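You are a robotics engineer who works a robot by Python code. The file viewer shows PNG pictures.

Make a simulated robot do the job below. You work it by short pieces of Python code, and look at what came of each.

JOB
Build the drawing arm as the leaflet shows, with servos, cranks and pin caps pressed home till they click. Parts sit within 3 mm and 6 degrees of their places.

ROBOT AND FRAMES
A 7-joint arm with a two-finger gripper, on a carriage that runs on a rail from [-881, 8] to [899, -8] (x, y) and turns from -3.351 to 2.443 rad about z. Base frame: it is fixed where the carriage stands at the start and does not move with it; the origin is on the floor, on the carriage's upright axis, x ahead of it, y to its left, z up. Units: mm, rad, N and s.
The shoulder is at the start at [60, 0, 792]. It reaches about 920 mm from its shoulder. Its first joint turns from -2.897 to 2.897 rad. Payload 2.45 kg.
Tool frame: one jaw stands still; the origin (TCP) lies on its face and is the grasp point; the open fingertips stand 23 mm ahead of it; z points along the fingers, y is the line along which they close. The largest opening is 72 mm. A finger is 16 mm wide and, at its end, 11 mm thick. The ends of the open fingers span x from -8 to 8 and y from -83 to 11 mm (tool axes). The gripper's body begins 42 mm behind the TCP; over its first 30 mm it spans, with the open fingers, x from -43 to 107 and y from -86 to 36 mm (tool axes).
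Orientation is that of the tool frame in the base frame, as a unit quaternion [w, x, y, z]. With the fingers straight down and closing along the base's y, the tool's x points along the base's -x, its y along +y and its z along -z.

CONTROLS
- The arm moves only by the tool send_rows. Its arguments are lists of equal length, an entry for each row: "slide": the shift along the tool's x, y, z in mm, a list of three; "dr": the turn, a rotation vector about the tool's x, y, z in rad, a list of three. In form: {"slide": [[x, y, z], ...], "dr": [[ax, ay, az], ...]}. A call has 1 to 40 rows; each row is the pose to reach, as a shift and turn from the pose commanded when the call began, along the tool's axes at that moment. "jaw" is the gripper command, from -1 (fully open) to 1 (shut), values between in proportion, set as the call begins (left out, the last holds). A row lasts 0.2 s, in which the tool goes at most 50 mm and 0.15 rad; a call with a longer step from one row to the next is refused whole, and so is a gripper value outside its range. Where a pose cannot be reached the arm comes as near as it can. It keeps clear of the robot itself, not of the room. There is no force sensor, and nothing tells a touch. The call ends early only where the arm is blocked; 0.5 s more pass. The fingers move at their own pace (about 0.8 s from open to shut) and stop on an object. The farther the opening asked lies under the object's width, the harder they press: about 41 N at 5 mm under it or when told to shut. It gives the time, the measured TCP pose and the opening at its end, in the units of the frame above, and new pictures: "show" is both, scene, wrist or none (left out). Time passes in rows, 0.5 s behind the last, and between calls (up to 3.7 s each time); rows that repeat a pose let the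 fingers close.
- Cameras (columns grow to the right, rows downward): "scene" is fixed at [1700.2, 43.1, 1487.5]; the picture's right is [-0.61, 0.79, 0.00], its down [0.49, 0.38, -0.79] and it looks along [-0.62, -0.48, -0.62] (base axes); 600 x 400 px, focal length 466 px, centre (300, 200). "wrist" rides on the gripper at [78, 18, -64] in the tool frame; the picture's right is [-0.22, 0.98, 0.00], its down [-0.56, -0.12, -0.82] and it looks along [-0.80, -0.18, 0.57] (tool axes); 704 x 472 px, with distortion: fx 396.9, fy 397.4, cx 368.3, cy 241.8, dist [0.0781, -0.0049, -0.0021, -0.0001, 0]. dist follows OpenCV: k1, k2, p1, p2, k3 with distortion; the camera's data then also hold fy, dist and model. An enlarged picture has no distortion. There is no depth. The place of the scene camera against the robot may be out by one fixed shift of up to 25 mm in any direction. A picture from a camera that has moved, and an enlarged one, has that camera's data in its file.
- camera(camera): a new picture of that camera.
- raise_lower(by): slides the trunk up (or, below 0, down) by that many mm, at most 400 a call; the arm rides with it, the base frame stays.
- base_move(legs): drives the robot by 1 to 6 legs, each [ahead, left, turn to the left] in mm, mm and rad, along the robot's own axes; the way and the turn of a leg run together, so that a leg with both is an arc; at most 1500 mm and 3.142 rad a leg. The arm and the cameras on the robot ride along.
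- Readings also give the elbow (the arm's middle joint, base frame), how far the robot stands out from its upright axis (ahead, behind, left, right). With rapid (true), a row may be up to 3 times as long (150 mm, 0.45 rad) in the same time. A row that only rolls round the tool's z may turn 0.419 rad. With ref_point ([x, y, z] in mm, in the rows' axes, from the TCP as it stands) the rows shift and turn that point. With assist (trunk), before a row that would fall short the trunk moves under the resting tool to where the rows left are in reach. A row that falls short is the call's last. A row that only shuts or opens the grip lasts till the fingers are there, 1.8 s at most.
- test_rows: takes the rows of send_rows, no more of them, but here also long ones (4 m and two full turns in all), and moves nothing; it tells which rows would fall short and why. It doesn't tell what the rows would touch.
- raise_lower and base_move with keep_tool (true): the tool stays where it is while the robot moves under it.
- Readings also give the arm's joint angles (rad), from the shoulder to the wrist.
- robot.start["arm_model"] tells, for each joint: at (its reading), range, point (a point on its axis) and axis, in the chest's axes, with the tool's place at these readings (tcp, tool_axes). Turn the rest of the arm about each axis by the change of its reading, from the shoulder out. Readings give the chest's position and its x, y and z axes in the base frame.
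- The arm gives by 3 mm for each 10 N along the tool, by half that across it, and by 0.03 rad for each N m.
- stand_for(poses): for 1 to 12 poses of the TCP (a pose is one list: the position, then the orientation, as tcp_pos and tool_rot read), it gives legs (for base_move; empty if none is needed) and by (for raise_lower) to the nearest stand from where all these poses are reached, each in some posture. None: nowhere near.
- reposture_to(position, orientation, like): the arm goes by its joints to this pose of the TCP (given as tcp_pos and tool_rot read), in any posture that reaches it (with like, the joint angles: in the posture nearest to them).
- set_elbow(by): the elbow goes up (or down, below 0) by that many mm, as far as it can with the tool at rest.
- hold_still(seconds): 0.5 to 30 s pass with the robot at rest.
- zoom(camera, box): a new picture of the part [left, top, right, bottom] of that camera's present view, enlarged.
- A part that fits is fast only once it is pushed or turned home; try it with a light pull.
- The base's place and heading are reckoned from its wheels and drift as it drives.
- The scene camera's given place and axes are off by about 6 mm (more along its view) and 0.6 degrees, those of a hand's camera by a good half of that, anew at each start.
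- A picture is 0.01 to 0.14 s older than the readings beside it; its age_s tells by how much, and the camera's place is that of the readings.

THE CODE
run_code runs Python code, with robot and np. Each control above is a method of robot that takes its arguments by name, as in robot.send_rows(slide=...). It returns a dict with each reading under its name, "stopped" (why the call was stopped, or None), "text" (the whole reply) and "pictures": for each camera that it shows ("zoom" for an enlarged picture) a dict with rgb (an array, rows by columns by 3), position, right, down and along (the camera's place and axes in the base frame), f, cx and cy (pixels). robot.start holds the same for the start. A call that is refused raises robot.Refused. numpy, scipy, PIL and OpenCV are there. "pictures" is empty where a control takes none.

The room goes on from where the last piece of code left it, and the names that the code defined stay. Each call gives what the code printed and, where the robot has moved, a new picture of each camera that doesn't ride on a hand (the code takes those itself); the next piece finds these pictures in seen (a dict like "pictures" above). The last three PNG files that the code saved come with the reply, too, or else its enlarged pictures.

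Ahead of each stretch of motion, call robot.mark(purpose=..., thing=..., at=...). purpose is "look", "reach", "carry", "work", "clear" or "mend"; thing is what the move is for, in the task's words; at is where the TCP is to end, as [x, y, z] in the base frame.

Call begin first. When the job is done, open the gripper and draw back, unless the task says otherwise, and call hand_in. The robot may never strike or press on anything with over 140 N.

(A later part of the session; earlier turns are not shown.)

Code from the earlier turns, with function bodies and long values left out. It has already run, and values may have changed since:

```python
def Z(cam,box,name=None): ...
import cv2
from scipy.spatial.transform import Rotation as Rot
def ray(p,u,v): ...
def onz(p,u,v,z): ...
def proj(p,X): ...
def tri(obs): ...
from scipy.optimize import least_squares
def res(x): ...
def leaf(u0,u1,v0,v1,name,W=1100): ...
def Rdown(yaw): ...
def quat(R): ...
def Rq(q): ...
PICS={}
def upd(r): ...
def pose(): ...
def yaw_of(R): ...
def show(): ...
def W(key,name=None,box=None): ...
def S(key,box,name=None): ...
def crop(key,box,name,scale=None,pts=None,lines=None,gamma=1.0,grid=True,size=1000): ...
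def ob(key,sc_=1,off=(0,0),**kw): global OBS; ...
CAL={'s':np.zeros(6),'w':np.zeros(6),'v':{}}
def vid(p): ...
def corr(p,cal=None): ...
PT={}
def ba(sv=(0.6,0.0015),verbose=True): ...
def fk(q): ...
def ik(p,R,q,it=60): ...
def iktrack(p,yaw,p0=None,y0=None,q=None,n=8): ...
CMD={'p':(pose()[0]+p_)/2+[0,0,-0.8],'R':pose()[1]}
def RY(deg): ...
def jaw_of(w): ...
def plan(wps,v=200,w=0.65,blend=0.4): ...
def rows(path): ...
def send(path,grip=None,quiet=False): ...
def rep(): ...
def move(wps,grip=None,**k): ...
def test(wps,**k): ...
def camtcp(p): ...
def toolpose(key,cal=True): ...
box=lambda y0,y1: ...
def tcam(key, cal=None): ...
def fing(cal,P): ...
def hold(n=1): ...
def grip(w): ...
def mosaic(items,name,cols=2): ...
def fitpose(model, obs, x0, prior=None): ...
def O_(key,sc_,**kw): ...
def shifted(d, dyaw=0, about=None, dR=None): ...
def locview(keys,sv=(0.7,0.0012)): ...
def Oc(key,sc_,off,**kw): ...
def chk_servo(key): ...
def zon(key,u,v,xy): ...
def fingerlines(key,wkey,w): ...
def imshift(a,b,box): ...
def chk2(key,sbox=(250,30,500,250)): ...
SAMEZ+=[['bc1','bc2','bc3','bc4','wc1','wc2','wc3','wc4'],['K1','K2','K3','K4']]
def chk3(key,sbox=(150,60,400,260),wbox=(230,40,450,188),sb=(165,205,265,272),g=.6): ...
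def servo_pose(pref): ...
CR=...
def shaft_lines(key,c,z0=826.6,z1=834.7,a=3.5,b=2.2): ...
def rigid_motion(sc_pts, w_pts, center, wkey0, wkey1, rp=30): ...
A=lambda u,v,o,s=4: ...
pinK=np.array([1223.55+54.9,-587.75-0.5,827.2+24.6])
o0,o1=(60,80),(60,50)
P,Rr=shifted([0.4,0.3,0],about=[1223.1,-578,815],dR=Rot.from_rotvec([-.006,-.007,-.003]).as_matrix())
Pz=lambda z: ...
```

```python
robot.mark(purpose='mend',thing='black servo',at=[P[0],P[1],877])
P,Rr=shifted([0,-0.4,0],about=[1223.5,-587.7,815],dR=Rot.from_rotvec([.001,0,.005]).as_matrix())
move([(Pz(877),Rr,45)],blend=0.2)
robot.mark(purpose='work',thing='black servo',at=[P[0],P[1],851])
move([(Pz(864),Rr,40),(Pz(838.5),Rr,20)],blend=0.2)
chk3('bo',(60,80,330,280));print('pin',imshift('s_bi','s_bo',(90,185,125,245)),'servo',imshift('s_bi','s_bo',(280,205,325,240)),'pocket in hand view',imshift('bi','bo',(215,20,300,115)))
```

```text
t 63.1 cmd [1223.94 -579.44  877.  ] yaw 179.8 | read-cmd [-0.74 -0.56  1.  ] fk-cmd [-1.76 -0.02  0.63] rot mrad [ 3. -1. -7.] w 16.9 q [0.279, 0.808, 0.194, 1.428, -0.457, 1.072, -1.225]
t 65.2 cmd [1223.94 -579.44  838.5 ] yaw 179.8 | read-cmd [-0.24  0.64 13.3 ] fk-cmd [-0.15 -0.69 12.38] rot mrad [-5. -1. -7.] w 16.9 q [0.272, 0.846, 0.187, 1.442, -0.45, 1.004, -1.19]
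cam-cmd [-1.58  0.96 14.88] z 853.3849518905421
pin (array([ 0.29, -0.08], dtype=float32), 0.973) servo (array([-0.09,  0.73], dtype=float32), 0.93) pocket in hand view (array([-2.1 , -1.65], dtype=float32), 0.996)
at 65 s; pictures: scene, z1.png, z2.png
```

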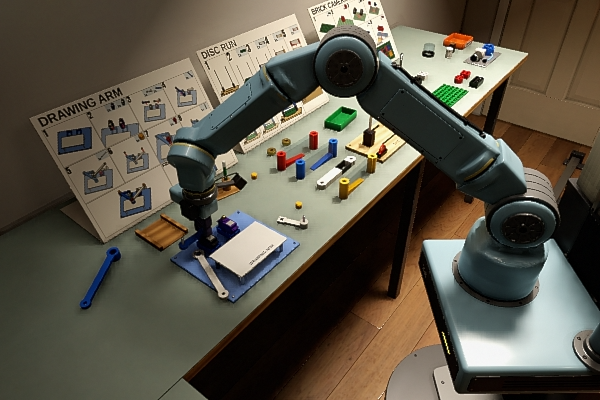

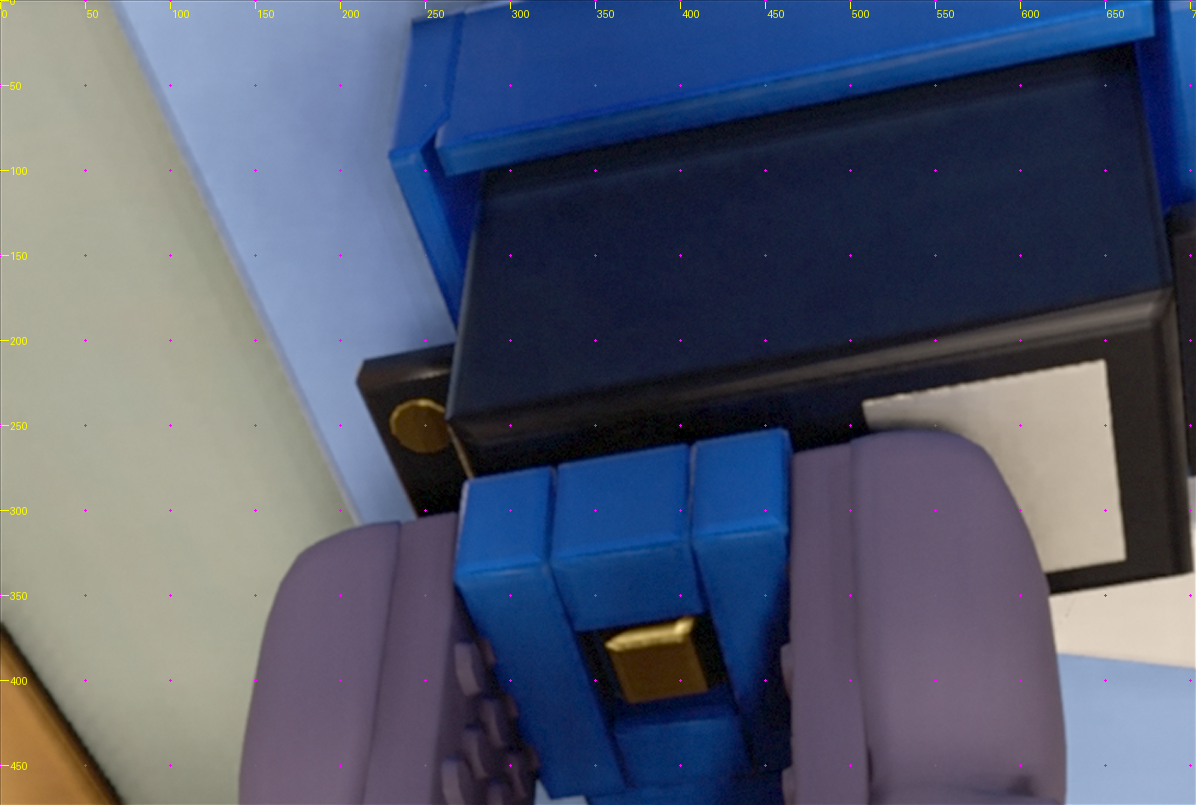

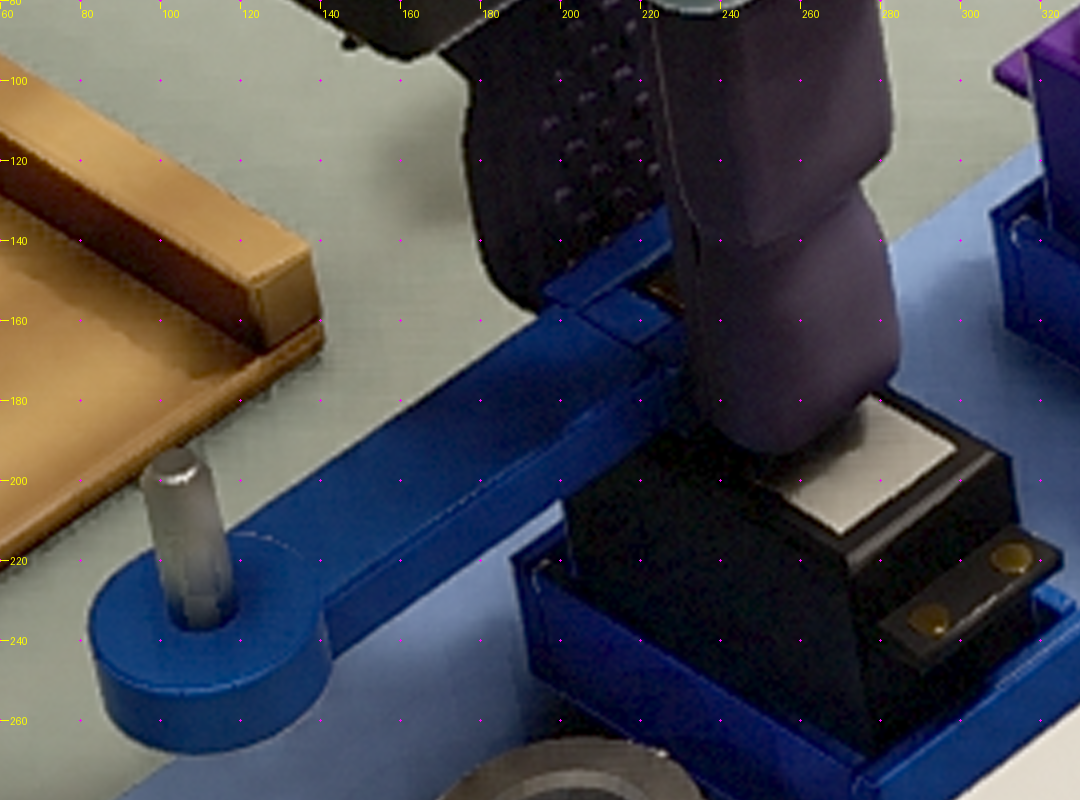

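```python
move([(Pz(849),None,25),(Pz(852.3),None,6)],blend=0.2)
chk3('bp',(60,80,330,280));print('pin',imshift('s_bo','s_bp',(90,185,125,245)),'servo',imshift('s_bo','s_bp',(280,205,325,240)),'pocket in hand view',imshift('bo','bp',(215,20,300,115)))
```

```text
t 66.6 cmd [1223.94 -579.44  852.3 ] yaw 179.8 | read-cmd [-1.14 -0.36  1.  ] fk-cmd [-1.52  0.34  1.69] rot mrad [ 3.  1. -5.] w 16.9 q [0.276, 0.841, 0.19, 1.442, -0.45, 1.018, -1.201]
cam-cmd [-0.89  0.54  1.18] z 853.4765350554947
pin (array([-0.91, -4.01], dtype=float32), 0.843) servo (array([-0.18, -4.89], dtype=float32), 0.868) pocket in hand view (array([  0.99, -10.36], dtype=float32), 0.994)
at 67 s; pictures: scene, z1.png, z2.png
```

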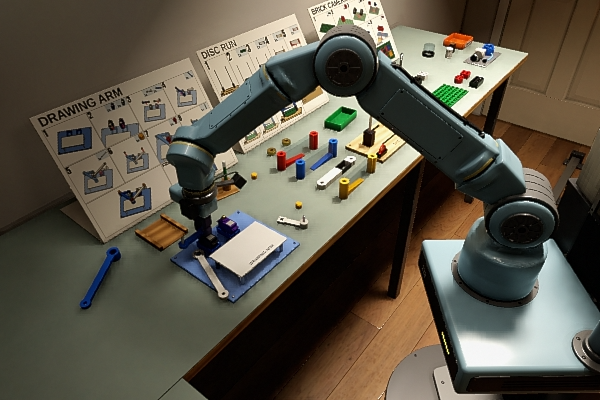

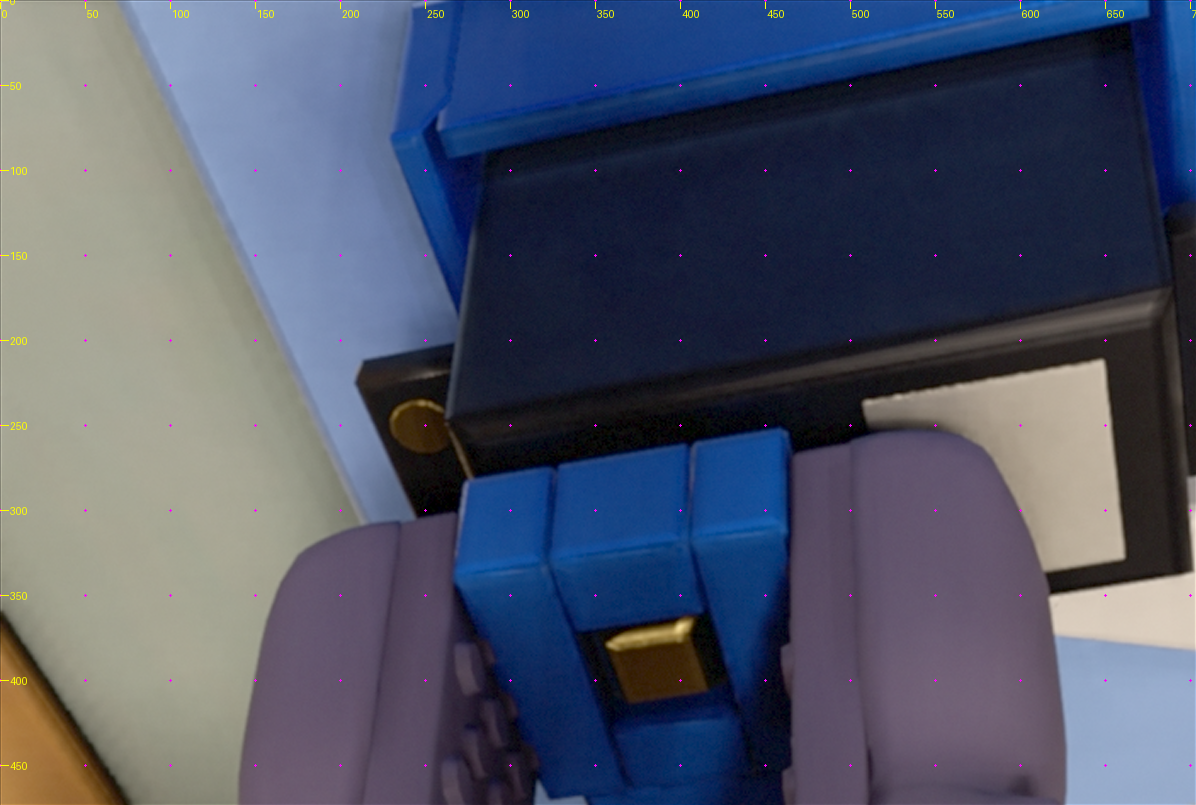

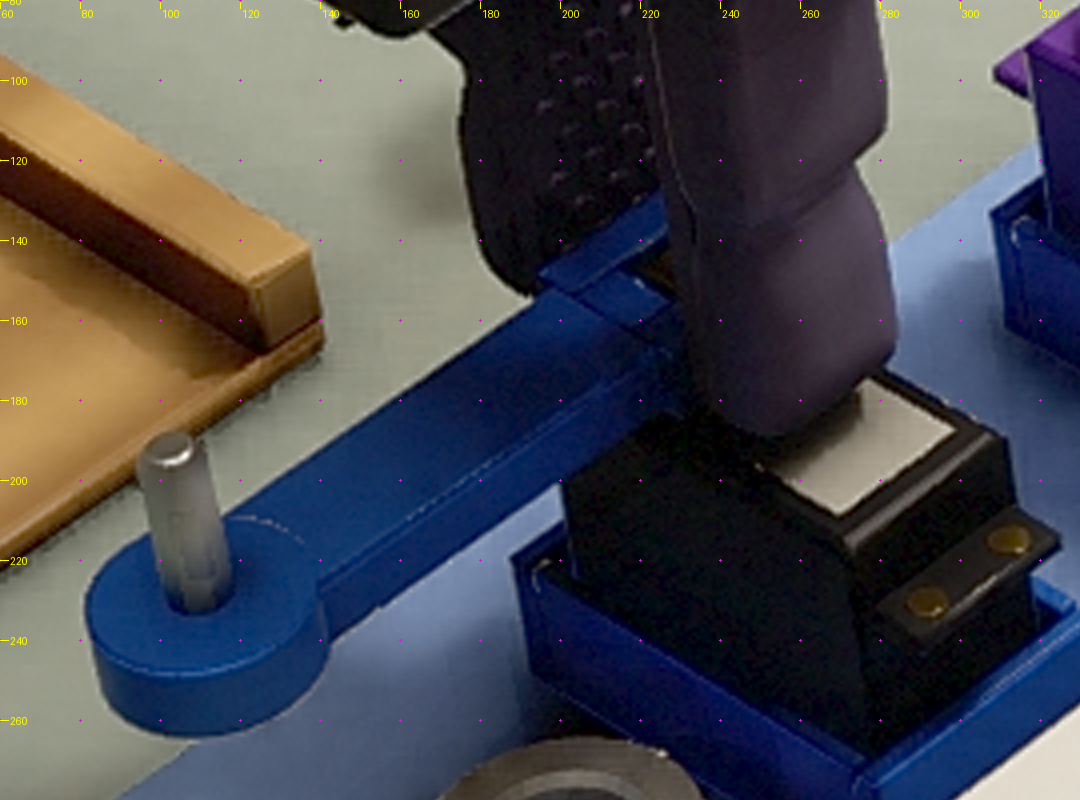

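```python
robot.mark(purpose='mend',thing='black servo',at=[P[0],P[1]+2,846])
move([(Pz(849.3),None,12)],blend=0.2)
grip(27)
S('s_bq',[165,205,265,272]);print('loose: servo',imshift('s_p1','s_bq',(280,205,325,240)),'pin',imshift('s_bi','s_bq',(90,185,125,245)))
robot.mark(purpose='work',thing='black servo',at=[P[0],P[1]+2,846])
move([(Pz(849)+[0,2,0],None,12),(Pz(835.5)+[0,2,0],None,16)],blend=0.2)
chk3('br',(60,80,330,280));print('pin',imshift('s_bi','s_br',(90,185,125,245)),'servo',imshift('s_p1','s_br',(280,205,325,240)),imshift('s_bi','s_br',(280,205,325,240)))
```

```text
t 67.6 cmd [1223.94 -579.44  849.3 ] yaw 179.8 | read-cmd [-0.84 -0.26  2.6 ] fk-cmd [-1.44 -0.19  3.34] rot mrad [ 1. -5. -7.] w 16.9 q [0.278, 0.843, 0.192, 1.443, -0.449, 1.011, -1.199]
t 68.2 cmd [1223.94 -579.44  849.3 ] yaw 179.8 | read-cmd [-1.44 -0.16  0.6 ] fk-cmd [-2.12 -0.47  1.51] rot mrad [ 1. -5. -7.] w 26.6 q [0.278, 0.845, 0.19, 1.445, -0.447, 1.005, -1.197]
loose: servo (array([117.09, -86.94], dtype=float32), 0.874) pin (array([-10.97,   6.83], dtype=float32), 0.901)
t 69.8 cmd [1223.94 -577.44  835.5 ] yaw 179.8 | read-cmd [-1.94 -0.36 12.4 ] fk-cmd [-2.81 -1.04 11.17] rot mrad [ 5. -1. -7.] w 26.6 q [0.276, 0.85, 0.188, 1.449, -0.449, 1.002, -1.192]
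cam-cmd [-3.09 -0.3  12.71] z 848.2137866822435
pin (array([ 0.13, -0.72], dtype=float32), 0.972) servo (array([0.04, 0.09], dtype=float32), 0.95) (array([0.01, 0.01], dtype=float32), 0.986)
at 70 s; pictures: scene, z1.png, z2.png
```

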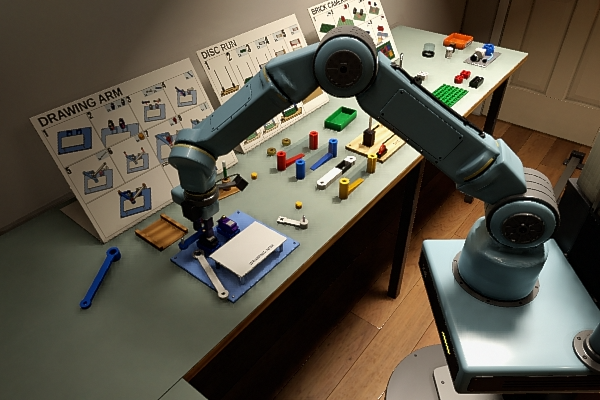

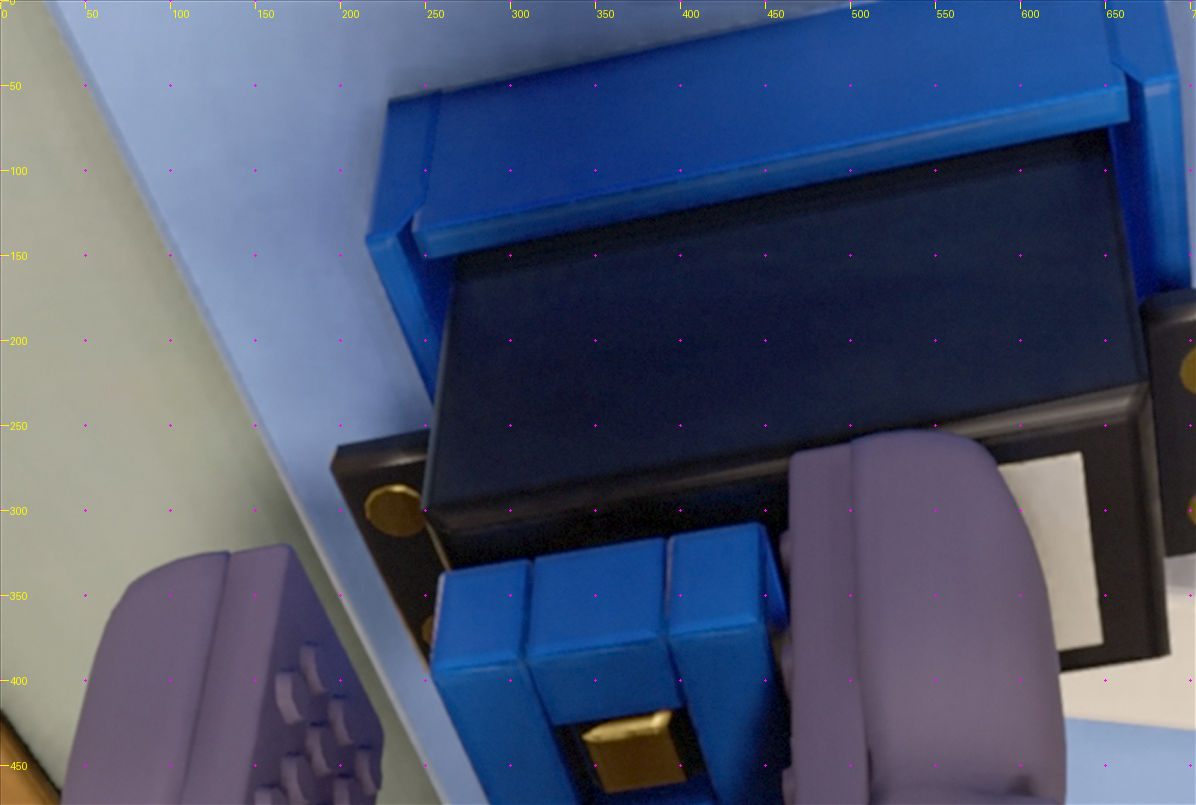

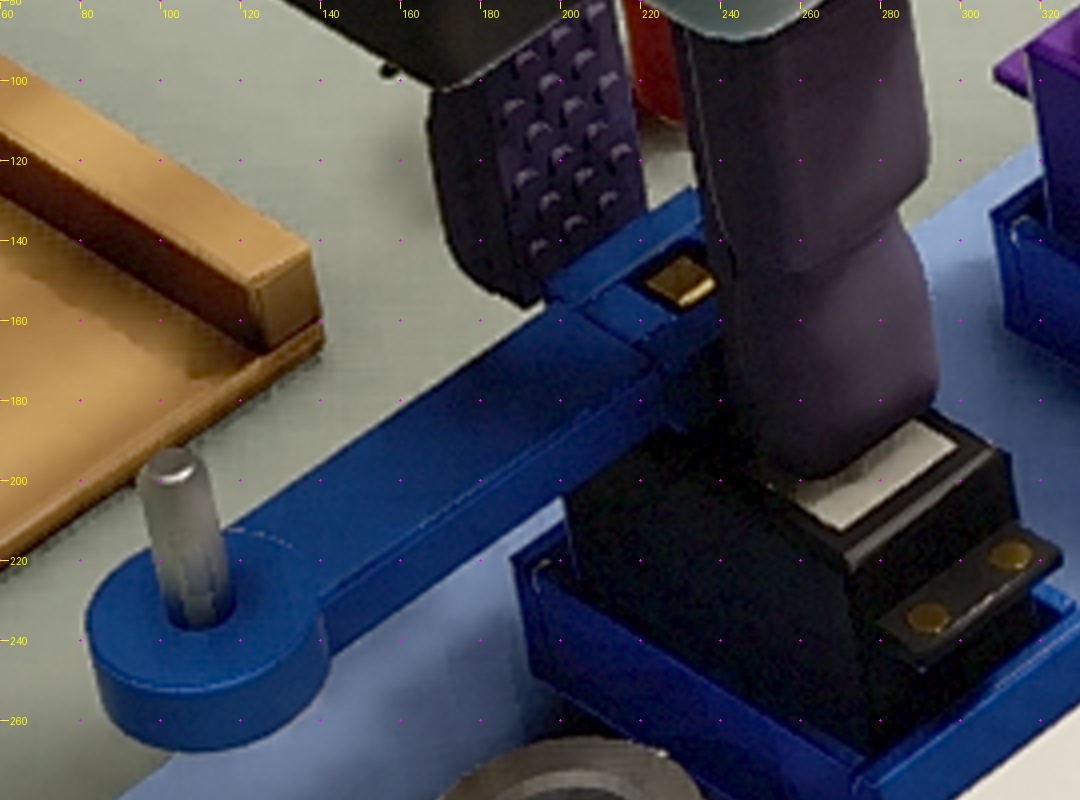

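```python
crop('s_bq',(60,80,330,280),'z1.png',scale=4,gamma=.6)
```

```text
at 70 s; pictures: z1.png
```

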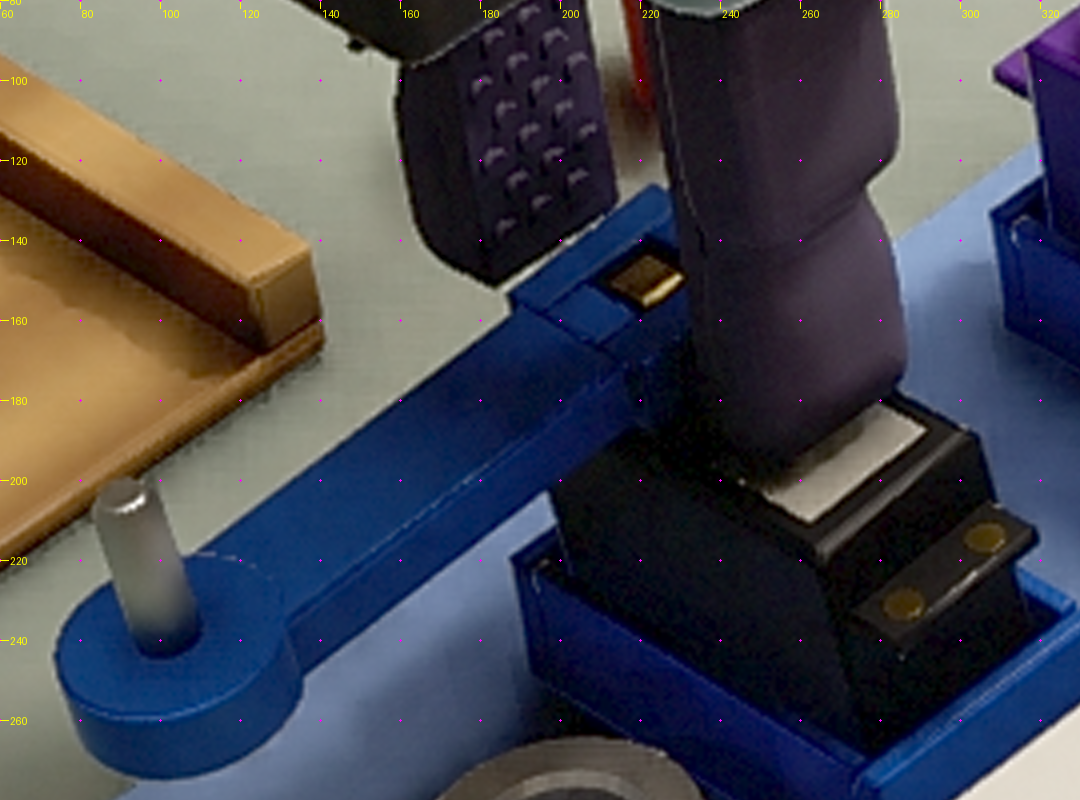

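```python
hw=np.mean([PT['wc%d'%i] for i in(1,2,3,4)],0);d=PT['wcP']-hw;yw=np.degrees(np.arctan2(d[1],d[0]));print(hw,yw);hw[2]=0;Rw=RY(yw)
pre=hw+Rw[:,1]*12.5+[0,0,838]
p0=CMD['p'].copy();p0[2]=0
robot.mark(purpose='clear',thing='black servo',at=list(p0+[0,0,880]))
wps=[(p0+[0,0,850],None,45),(p0+[0,0.5,876],None,110),(p0+[-40,15,890],RY(168)),(pre+[18,-6,42],Rw),(pre,Rw,110)]
test(wps)
robot.mark(purpose='reach',thing='white crank',at=list(hw+Rw[:,1]*9.3+[0,0,805]))
move(wps)
def lshift(a,b,box,m=12):
    x0,y0,x1,y1=box;A_=cv2.cvtColor(PICS[a]['rgb'],cv2.COLOR_RGB2GRAY).astype(np.float32);B=cv2.cvtColor(PICS[b]['rgb'],cv2.COLOR_RGB2GRAY).astype(np.float32)
    X0,Y0=max(0,x0-m),max(0,y0-m)
    M=cv2.matchTemplate(B[Y0:y1+m,X0:x1+m],A_[y0:y1,x0:x1],cv2.TM_CCOEFF_NORMED);_,sc_,_,(u,v)=cv2.minMaxLoc(M)
    sub=lambda l,c,r:0.5*(l-r)/(l-2*c+r)
    du=sub(M[v,u-1],M[v,u],M[v,u+1]) if 0<u<M.shape[1]-1 else 0;dv=sub(M[v-1,u],M[v,u],M[v+1,u]) if 0<v<M.shape[0]-1 else 0
    return np.array([u+du+X0-x0,v+dv+Y0-y0],float),round(sc_,3)
S('s_c1',[165,205,265,272]);crop('s_c1',[60,30,500,300],'z2.png',scale=2.7,gamma=.6)
print('black',lshift('s_p1','s_c1',(250,180,325,240)),'purple',lshift('s_p1','s_c1',(365,90,440,150)),'pin',lshift('s_br','s_c1',(90,185,125,245)))
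W('wa',None,[210,20,450,181]);crop('wa',[0,0,704,474],'z1.png',scale=1.7,gamma=1.1);print(toolpose('wa')[0]-CMD['p']);W('wa0','w.png')
```

```text
[1052.17 -513.03  787.96] 108.25324801540488
every row is in reach
t 73.5 cmd [1064.04 -509.12  838.  ] yaw 108.3 | read-cmd [-0.94  1.22  0.2 ] fk-cmd [-0.71  0.77  1.05] rot mrad [ 2. -1. -2.] w 26.6 q [0.314, 0.632, -0.099, 1.962, -0.047, 0.644, -0.309]
black (array([-0.13,  0.11]), 0.977) purple (array([-0.08,  0.06]), 0.951) pin (array([-0.15, -0.23]), 0.863)
[-0.51  1.92  0.31]
at 74 s; pictures: scene, z2.png, z1.png, w.png
```

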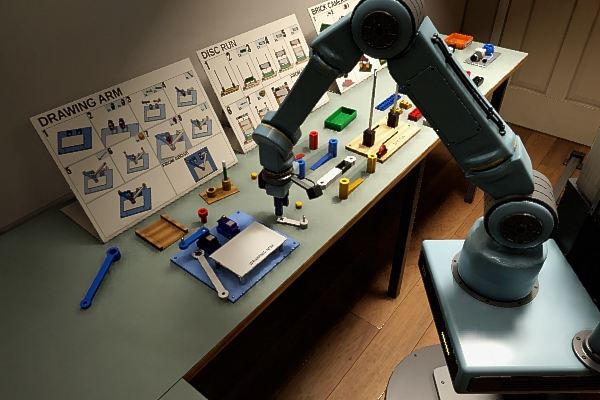

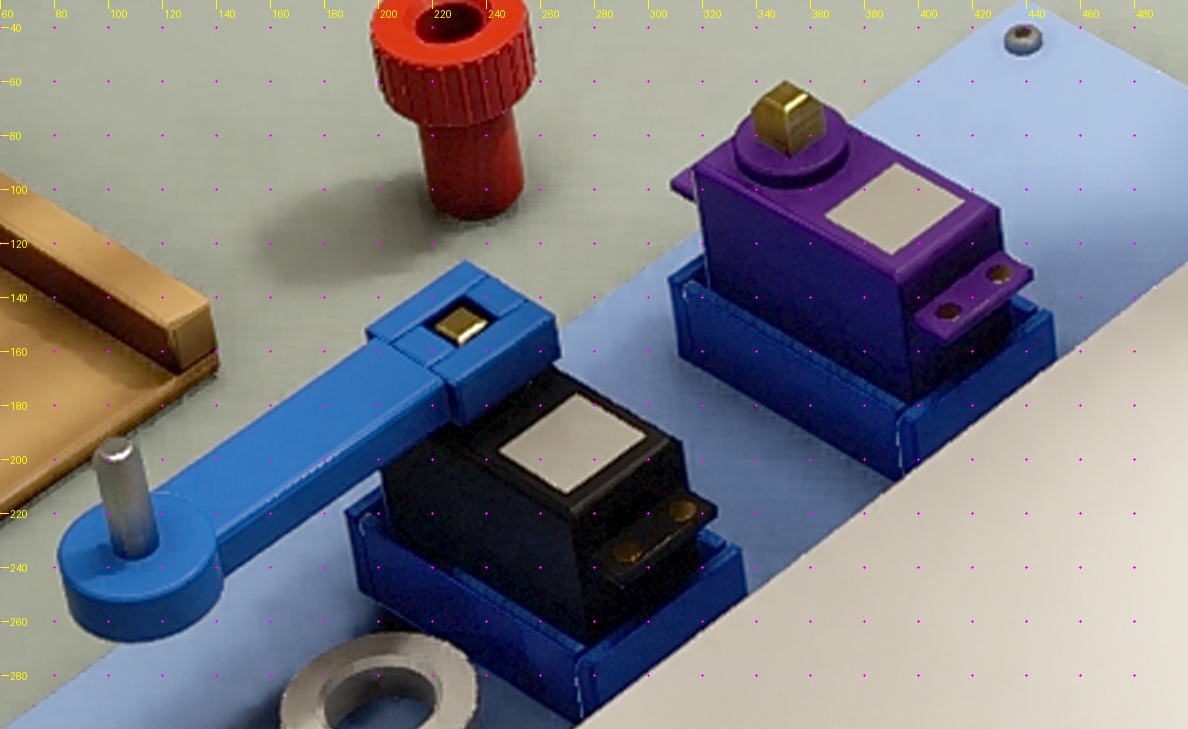

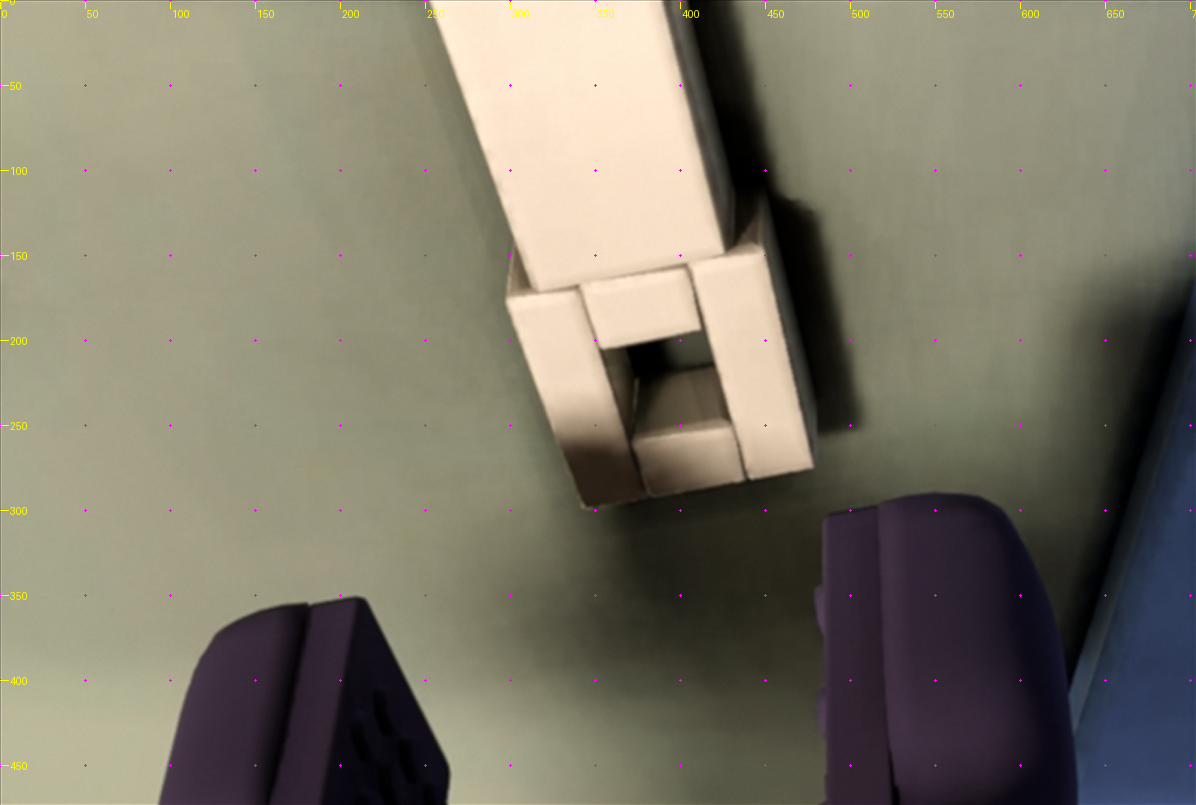

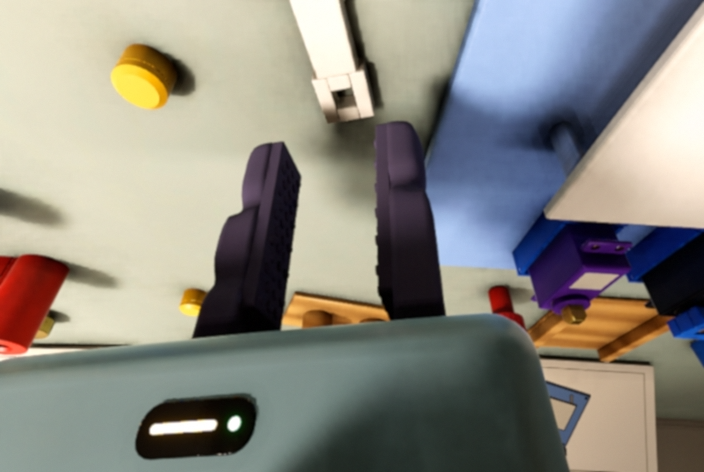

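```python
W('wb',None,[510,220,680,335]);W('wc',None,[90,30,210,111]);W('wd',None,[150,265,260,339])
crop('wb',[0,0,704,474],'z1.png',scale=1.7,gamma=.7);crop('wc',[0,0,704,474],'z2.png',scale=1.2,gamma=1.3);crop('wd',[0,0,704,474],'z3.png',scale=1,gamma=1.3)
```

```text
at 74 s; pictures: z1.png, z2.png, z3.png
```

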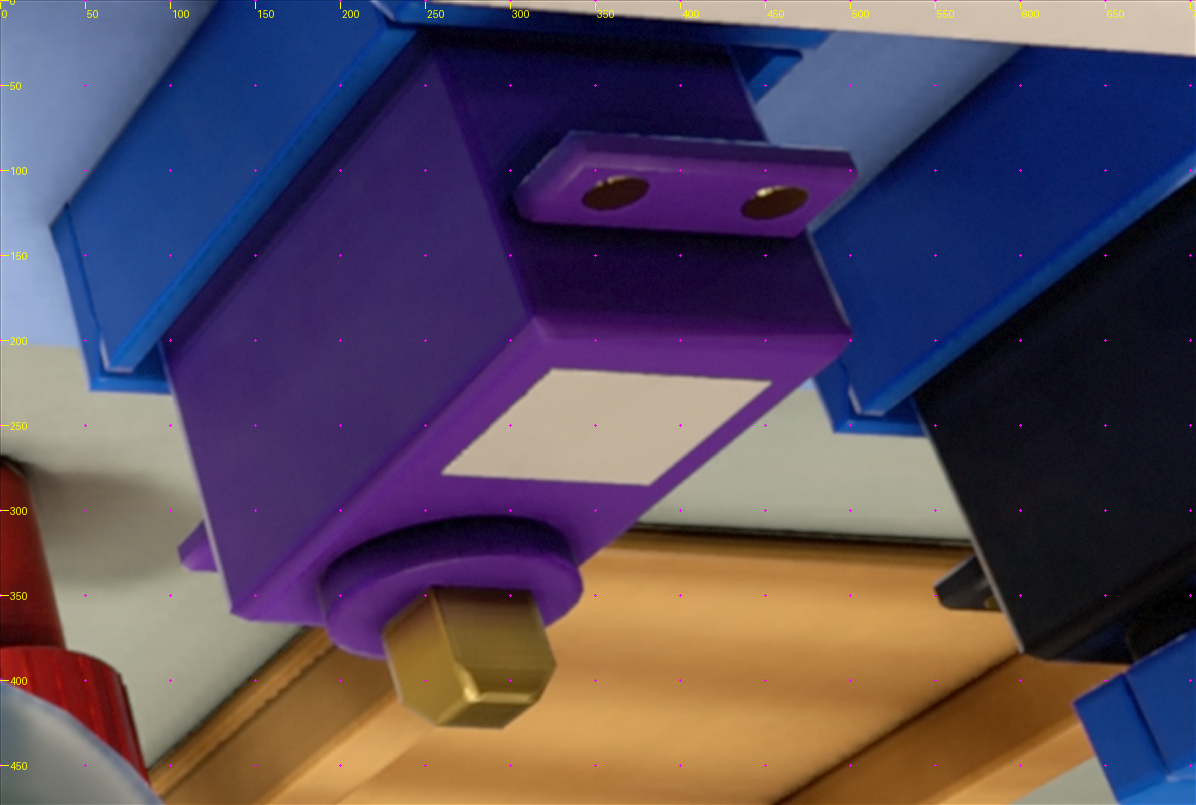

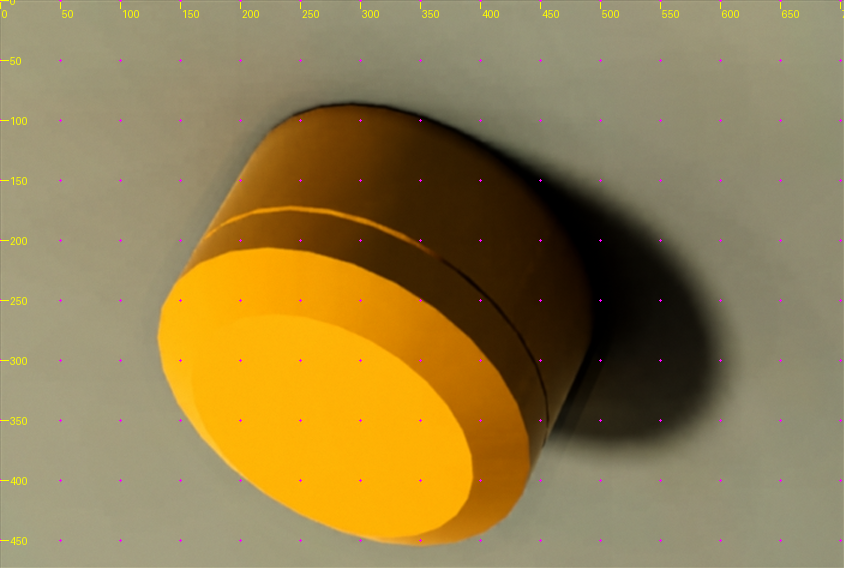

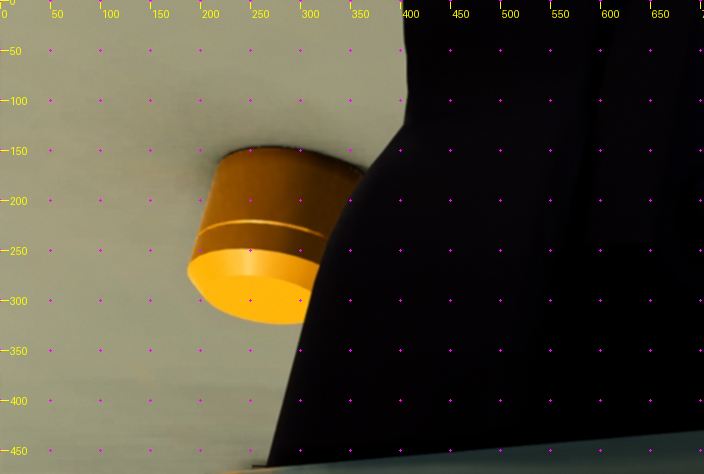

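```python
ob('wa',1.7,wc3=(506,297),wc4=(762,247),wc1=(814,467),wc2=(583,509))
ob('wb',1.7,P4=(552,368),P3=(771,381),P2=(650,485),P1=(440,473),Pe4=(615,192),Pe3=(774,202),PS=(482,711),R4=(89,390),L4=(833,431))
ob('wc',1.2,cap1=(331,426));ob('wd',cap2=(262,299))
SAMEZ+=[['K1','K2','K3','K4','P1','P2','P3','P4'],['cap1','cap2']]
s=ba(verbose=False);print(s.cost,CAL['w']*[1,1,1,1e3,1e3,1e3],CAL['s']*[1,1,1,1e3,1e3,1e3],CAL['v'][vid(PICS['wa'])]*[1,1,1,1e3,1e3,1e3])
for n in ['wc1','wc2','wc3','wc4','wcP','cap1','cap2','KS','PS','K1','K3','P1','P2','P3','P4','tBL','blB','blS','wlB','wlS']: print(n,PT[n])
hw=np.mean([PT['wc%d'%i] for i in(1,2,3,4)],0);d=PT['wcP']-hw;yw=np.degrees(np.arctan2(d[1],d[0]));t,R=toolpose('wa');print(hw,yw,(hw-t)@R,yaw_of(R),t-CMD['p'])
tP,RK=servo_pose('P');tK,RK=servo_pose('K');print(tP+RK@[10,0,45.4],tK+RK@[10,0,45.4])
```

```text
2276.3680090718394 [-3.73  2.33 -5.94 -7.62  6.18 -2.4 ] [-14.68 -11.98  20.27   4.85  -5.41   4.43] [-0.81 -0.43  1.11  1.04 -0.75  1.31]
wc1 [1063.48 -518.2   787.56]
wc2 [1046.74 -523.68  787.5 ]
wc3 [1041.11 -506.61  787.57]
wc4 [1058.01 -501.08  787.63]
wcP [1035.18 -460.35  813.04]
cap1 [ 986.08 -513.6   793.28]
cap2 [ 959.98 -683.62  793.3 ]
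KS [1223.48 -587.87  834.2 ]
PS [1163.7  -587.17  833.94]
K1 [1216.75 -574.61  823.65]
K3 [1231.16 -561.37  823.66]
P1 [1156.93 -574.02  823.61]
P2 [1171.05 -574.01  823.69]
P3 [1170.94 -560.92  823.62]
P4 [1156.91 -560.83  823.61]
tBL [1263.68 -529.5   822.95]
blB [1186.33 -546.14  997.29]
blS [1308.61 -517.51  848.25]
wlB [1255.21 -576.63  795.18]
wlS [1301.32 -455.3   795.29]
[1052.34 -512.39  787.56] 108.24704964848003 [ -1.54 -11.88  51.69] 108.18712810370413 [-1.17  1.57  1.34]
[1163.79 -586.97  834.18] [1223.74 -587.52  834.19]
at 74 s; pictures: none, as the robot has not moved
```

```python
S('s_bl',[55,242,155,312])
s=ba(verbose=False);s=ba(verbose=False);print(s.cost,CAL['w']*[1,1,1,1e3,1e3,1e3],CAL['s']*[1,1,1,1e3,1e3,1e3],CAL['v'][vid(PICS['wa'])]*[1,1,1,1e3,1e3,1e3])
for n in ['wcP','cap1','cap2','KS','PS','K1','K3','P1','P3','tBL','blB','blS','wlB','wlS']: print(n,PT[n])
hw=np.mean([PT['wc%d'%i] for i in(1,2,3,4)],0);d=PT['wcP']-hw;yw=np.degrees(np.arctan2(d[1],d[0]));t,R=toolpose('wa');print(hw,yw,(hw-t)@R,yaw_of(R),t-CMD['p'])
tP,RK=servo_pose('P');tK,RK=servo_pose('K');print(tP+RK@[10,0,45.4],tK+RK@[10,0,45.4])
```

```text
124.2676463564187 [-3.28  2.67 -6.03 -5.5   3.99 -3.5 ] [-14.08 -10.08  13.94  -1.16  -3.64   3.05] [-0.6  -0.47  0.93 -0.14 -0.75  0.26]
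wcP [1035.45 -460.43  812.7 ]
cap1 [ 986.16 -513.75  793.2 ]
cap2 [ 959.58 -684.01  793.26]
KS [1223.31 -587.74  834.19]
PS [1163.54 -587.05  833.91]
K1 [1216.6  -574.52  823.61]
K3 [1231.03 -561.29  823.62]
P1 [1156.83 -573.96  823.59]
P3 [1170.84 -560.91  823.58]
tBL [1263.61 -529.61  822.8 ]
blB [1365.51 -723.16  799.1 ]
blS [1477.25 -656.86  788.06]
wlB [1255.02 -576.75  795.19]
wlS [1301.44 -455.23  795.26]
[1052.54 -512.55  787.48] 108.16044756822292 [ -1.55 -11.81  51.7 ] 108.12688913321485 [-1.04  1.44  1.26]
[1163.69 -586.93  834.15] [1223.61 -587.43  834.15]
at 74 s; pictures: 205_zoom.png
```

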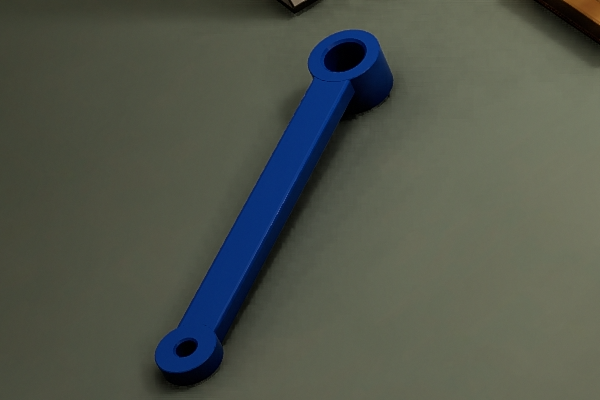

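```python
g=CMD['p']+R@np.array([-1.5,-2.3,33.6]);Rw=RY(yw+0.1)
move([(g+Rw[:,1]*2.2+[0,0,16],Rw,60),(g+Rw[:,1]*1.8+[0,0,2],Rw,50),(g,Rw,15)],blend=0.3)
grip(0)
W('wg',None,[230,60,450,208]);crop('wg',[0,0,704,474],'z3.png',scale=1.2,gamma=1);print(toolpose('wg')[0]-CMD['p'])
```

```text
t 74.9 cmd [1062.5  -511.08  804.38] yaw 108.3 | read-cmd [-0.8   0.38 -0.38] fk-cmd [-0.77  0.87  0.8 ] rot mrad [ 3. -2. -1.] w 26.6 q [0.328, 0.702, -0.086, 1.965, -0.016, 0.559, -0.298]
t 75.7 cmd [1062.5  -511.08  804.38] yaw 108.3 | read-cmd [-0.8   0.48 -0.28] fk-cmd [-0.77  0.87  0.8 ] rot mrad [ 3. -2. -1.] w 16.8 q [0.328, 0.702, -0.086, 1.965, -0.016, 0.559, -0.298]
[-1.02  2.59  0.87]
at 76 s; pictures: scene, z3.png
```

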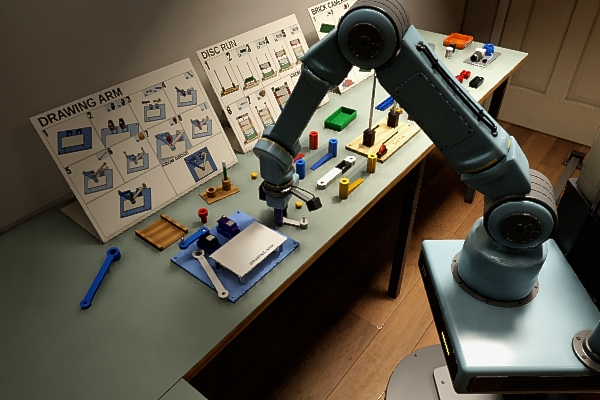

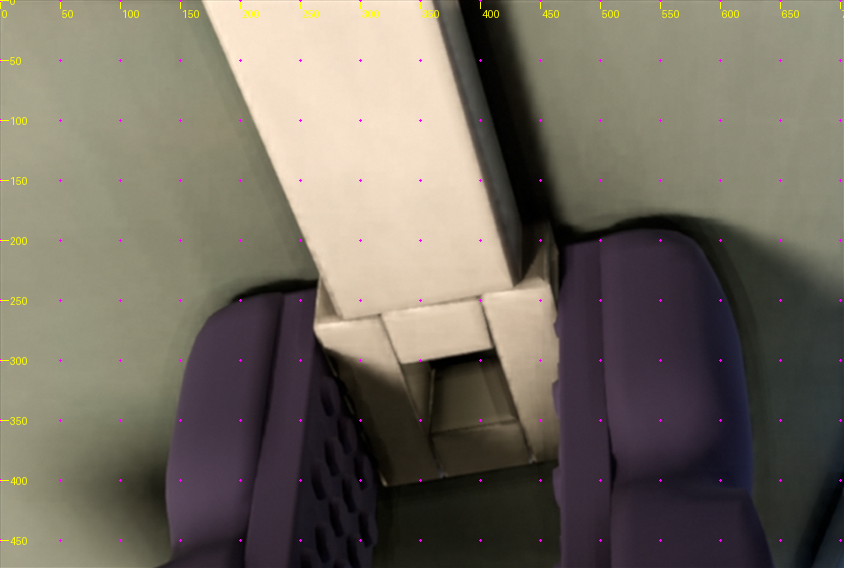

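```python
hov=np.array([1164.4,-579.2,863.0]);RC=RY(179.6)
wps=[(CMD['p']+[0,0,35],None,110),(CMD['p']+[15,-10,76],RY(125)),(hov+[-14,8,26],RY(176)),(hov+[0,0,12],RC,80),(hov,RC,50)]
test(wps)
robot.mark(purpose='carry',thing='white crank',at=list(hov+[0,0,-12]))
move(wps,w=0.7)
chk3('wh',(250,0,520,220),sb=(165,195,265,262),g=.8);W('wh0','w.png')
```

```text
every row is in reach
t 79.0 cmd [1164.4 -579.2  863. ] yaw 179.6 | read-cmd [-1.  -0.2  0.3] fk-cmd [-1.36 -0.68  1.49] rot mrad [ 2. -2. -7.] w 16.8 q [0.384, 0.775, 0.206, 1.55, -0.449, 0.977, -1.26]
cam-cmd [-1.42 -0.28  1.67] z 864.6722869700403
at 79 s; pictures: scene, z1.png, z2.png, w.png
```

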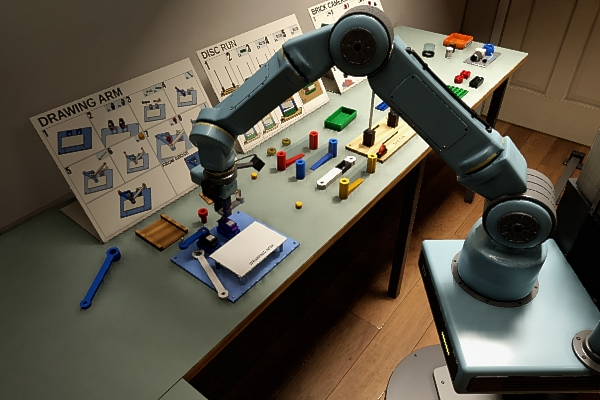

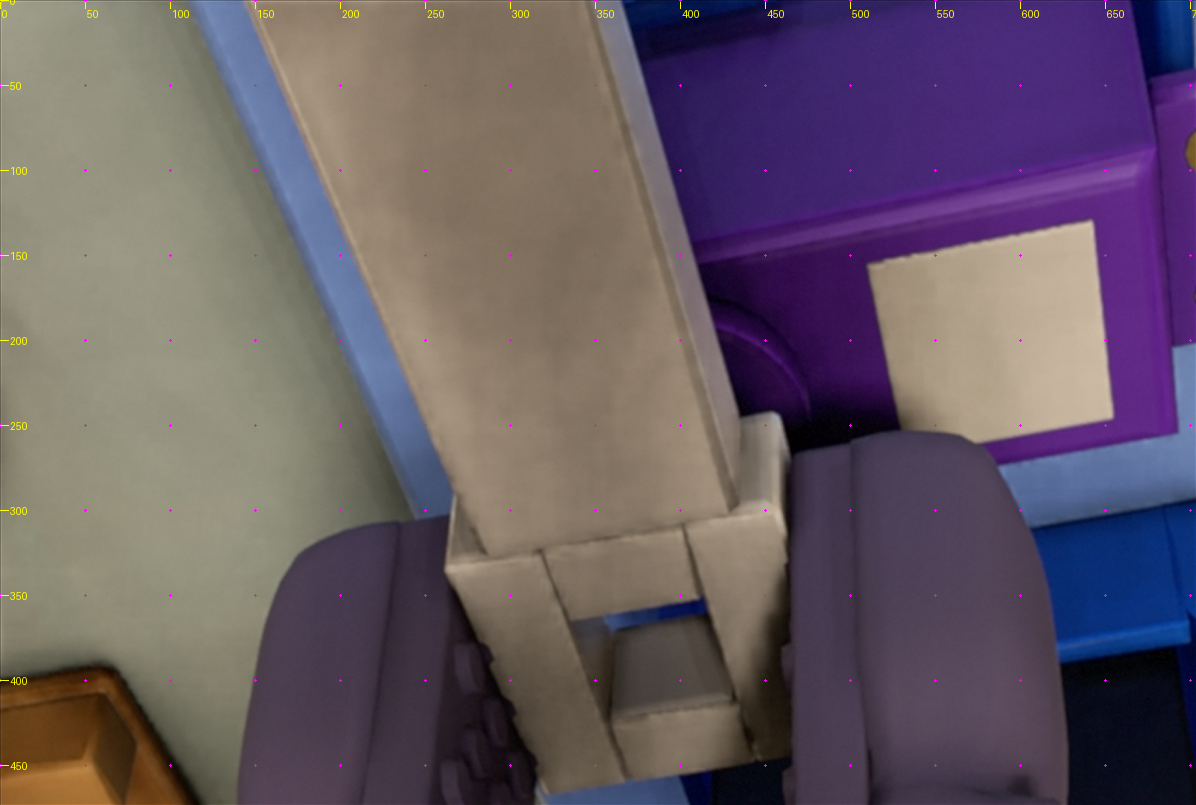

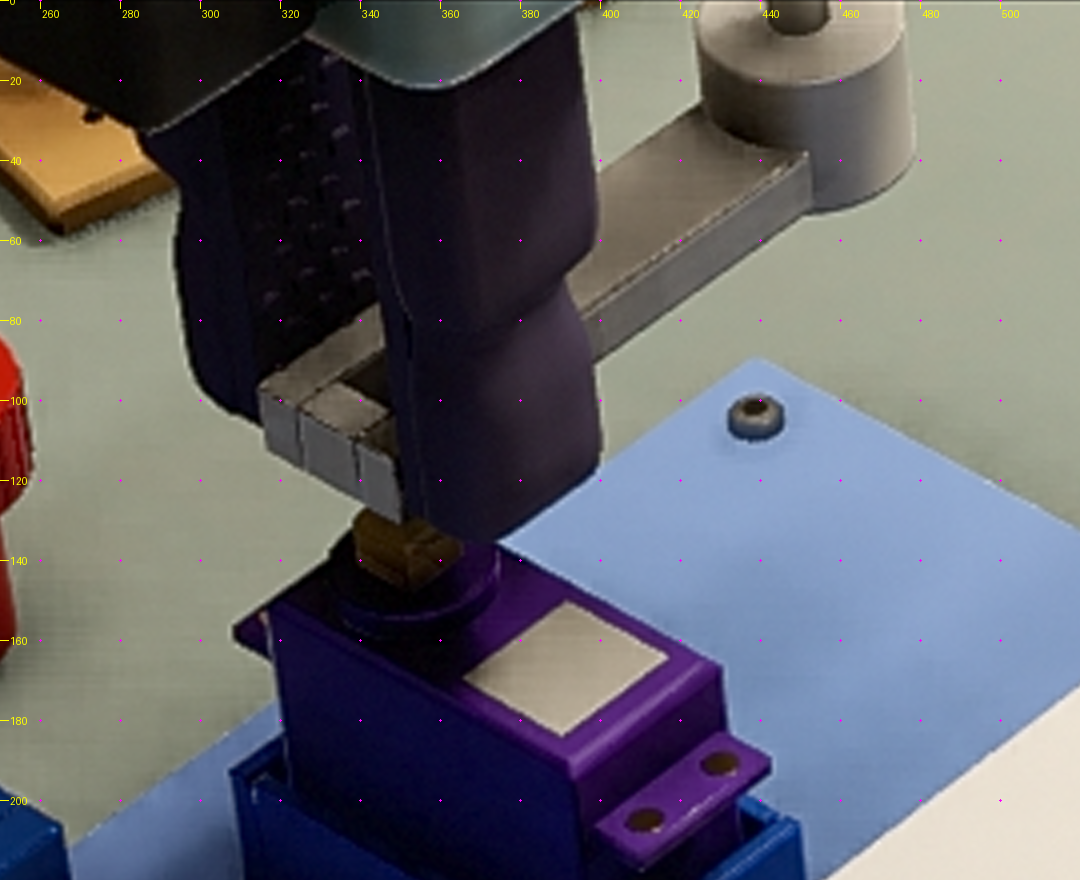

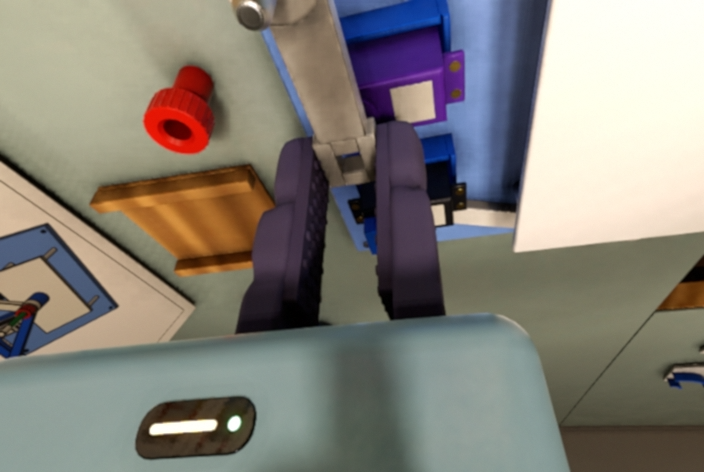

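```python
W('whp',None,[200,0,320,80]);W('whr',None,[100,55,260,165])
ob('wh',1.7,P1=(867,265),P4=(1093,220),P3=(1114,417));locview(['wh'])
crop('whp',[0,0,704,474],'z1.png',scale=1,gamma=1);crop('whr',[0,0,704,474],'z2.png',scale=1.5,gamma=.8)
ow=O_('wh',1.7,t3=(445,567),t4=(779,506),b4=(779,414),t2=(543,792),h3=(568,621),h4=(704,597),h2=(609,716),h1=(738,702))
t,R=fitpose(CR,ow+[('pw','wh0',252,17)]+Oc('s_wh',4,(250,0),t2=(260,389),b2=(268,453)),[1163,-587,840,np.pi,0,0])
```

```text
view corr [-0.26 -0.22 -0.04 -0.07  0.09 -0.05] res [-0.09  0.01  0.06 -0.03  0.01  0.01]
pos [1162.34 -587.51  839.84] yaw 179.71 tilt deg [ 0.25 -0.33] res [ 0.11 -0.07 -0.03  0.08 -0.07  0.13  0.19 -0.02  0.03  0.    0.02  0.07 -0.14  0.12 -0.12 -0.26  0.   -0.03 -0.01  0.16  0.05 -0.18  0.02 -0.03]
at 79 s; pictures: z1.png, z2.png
```

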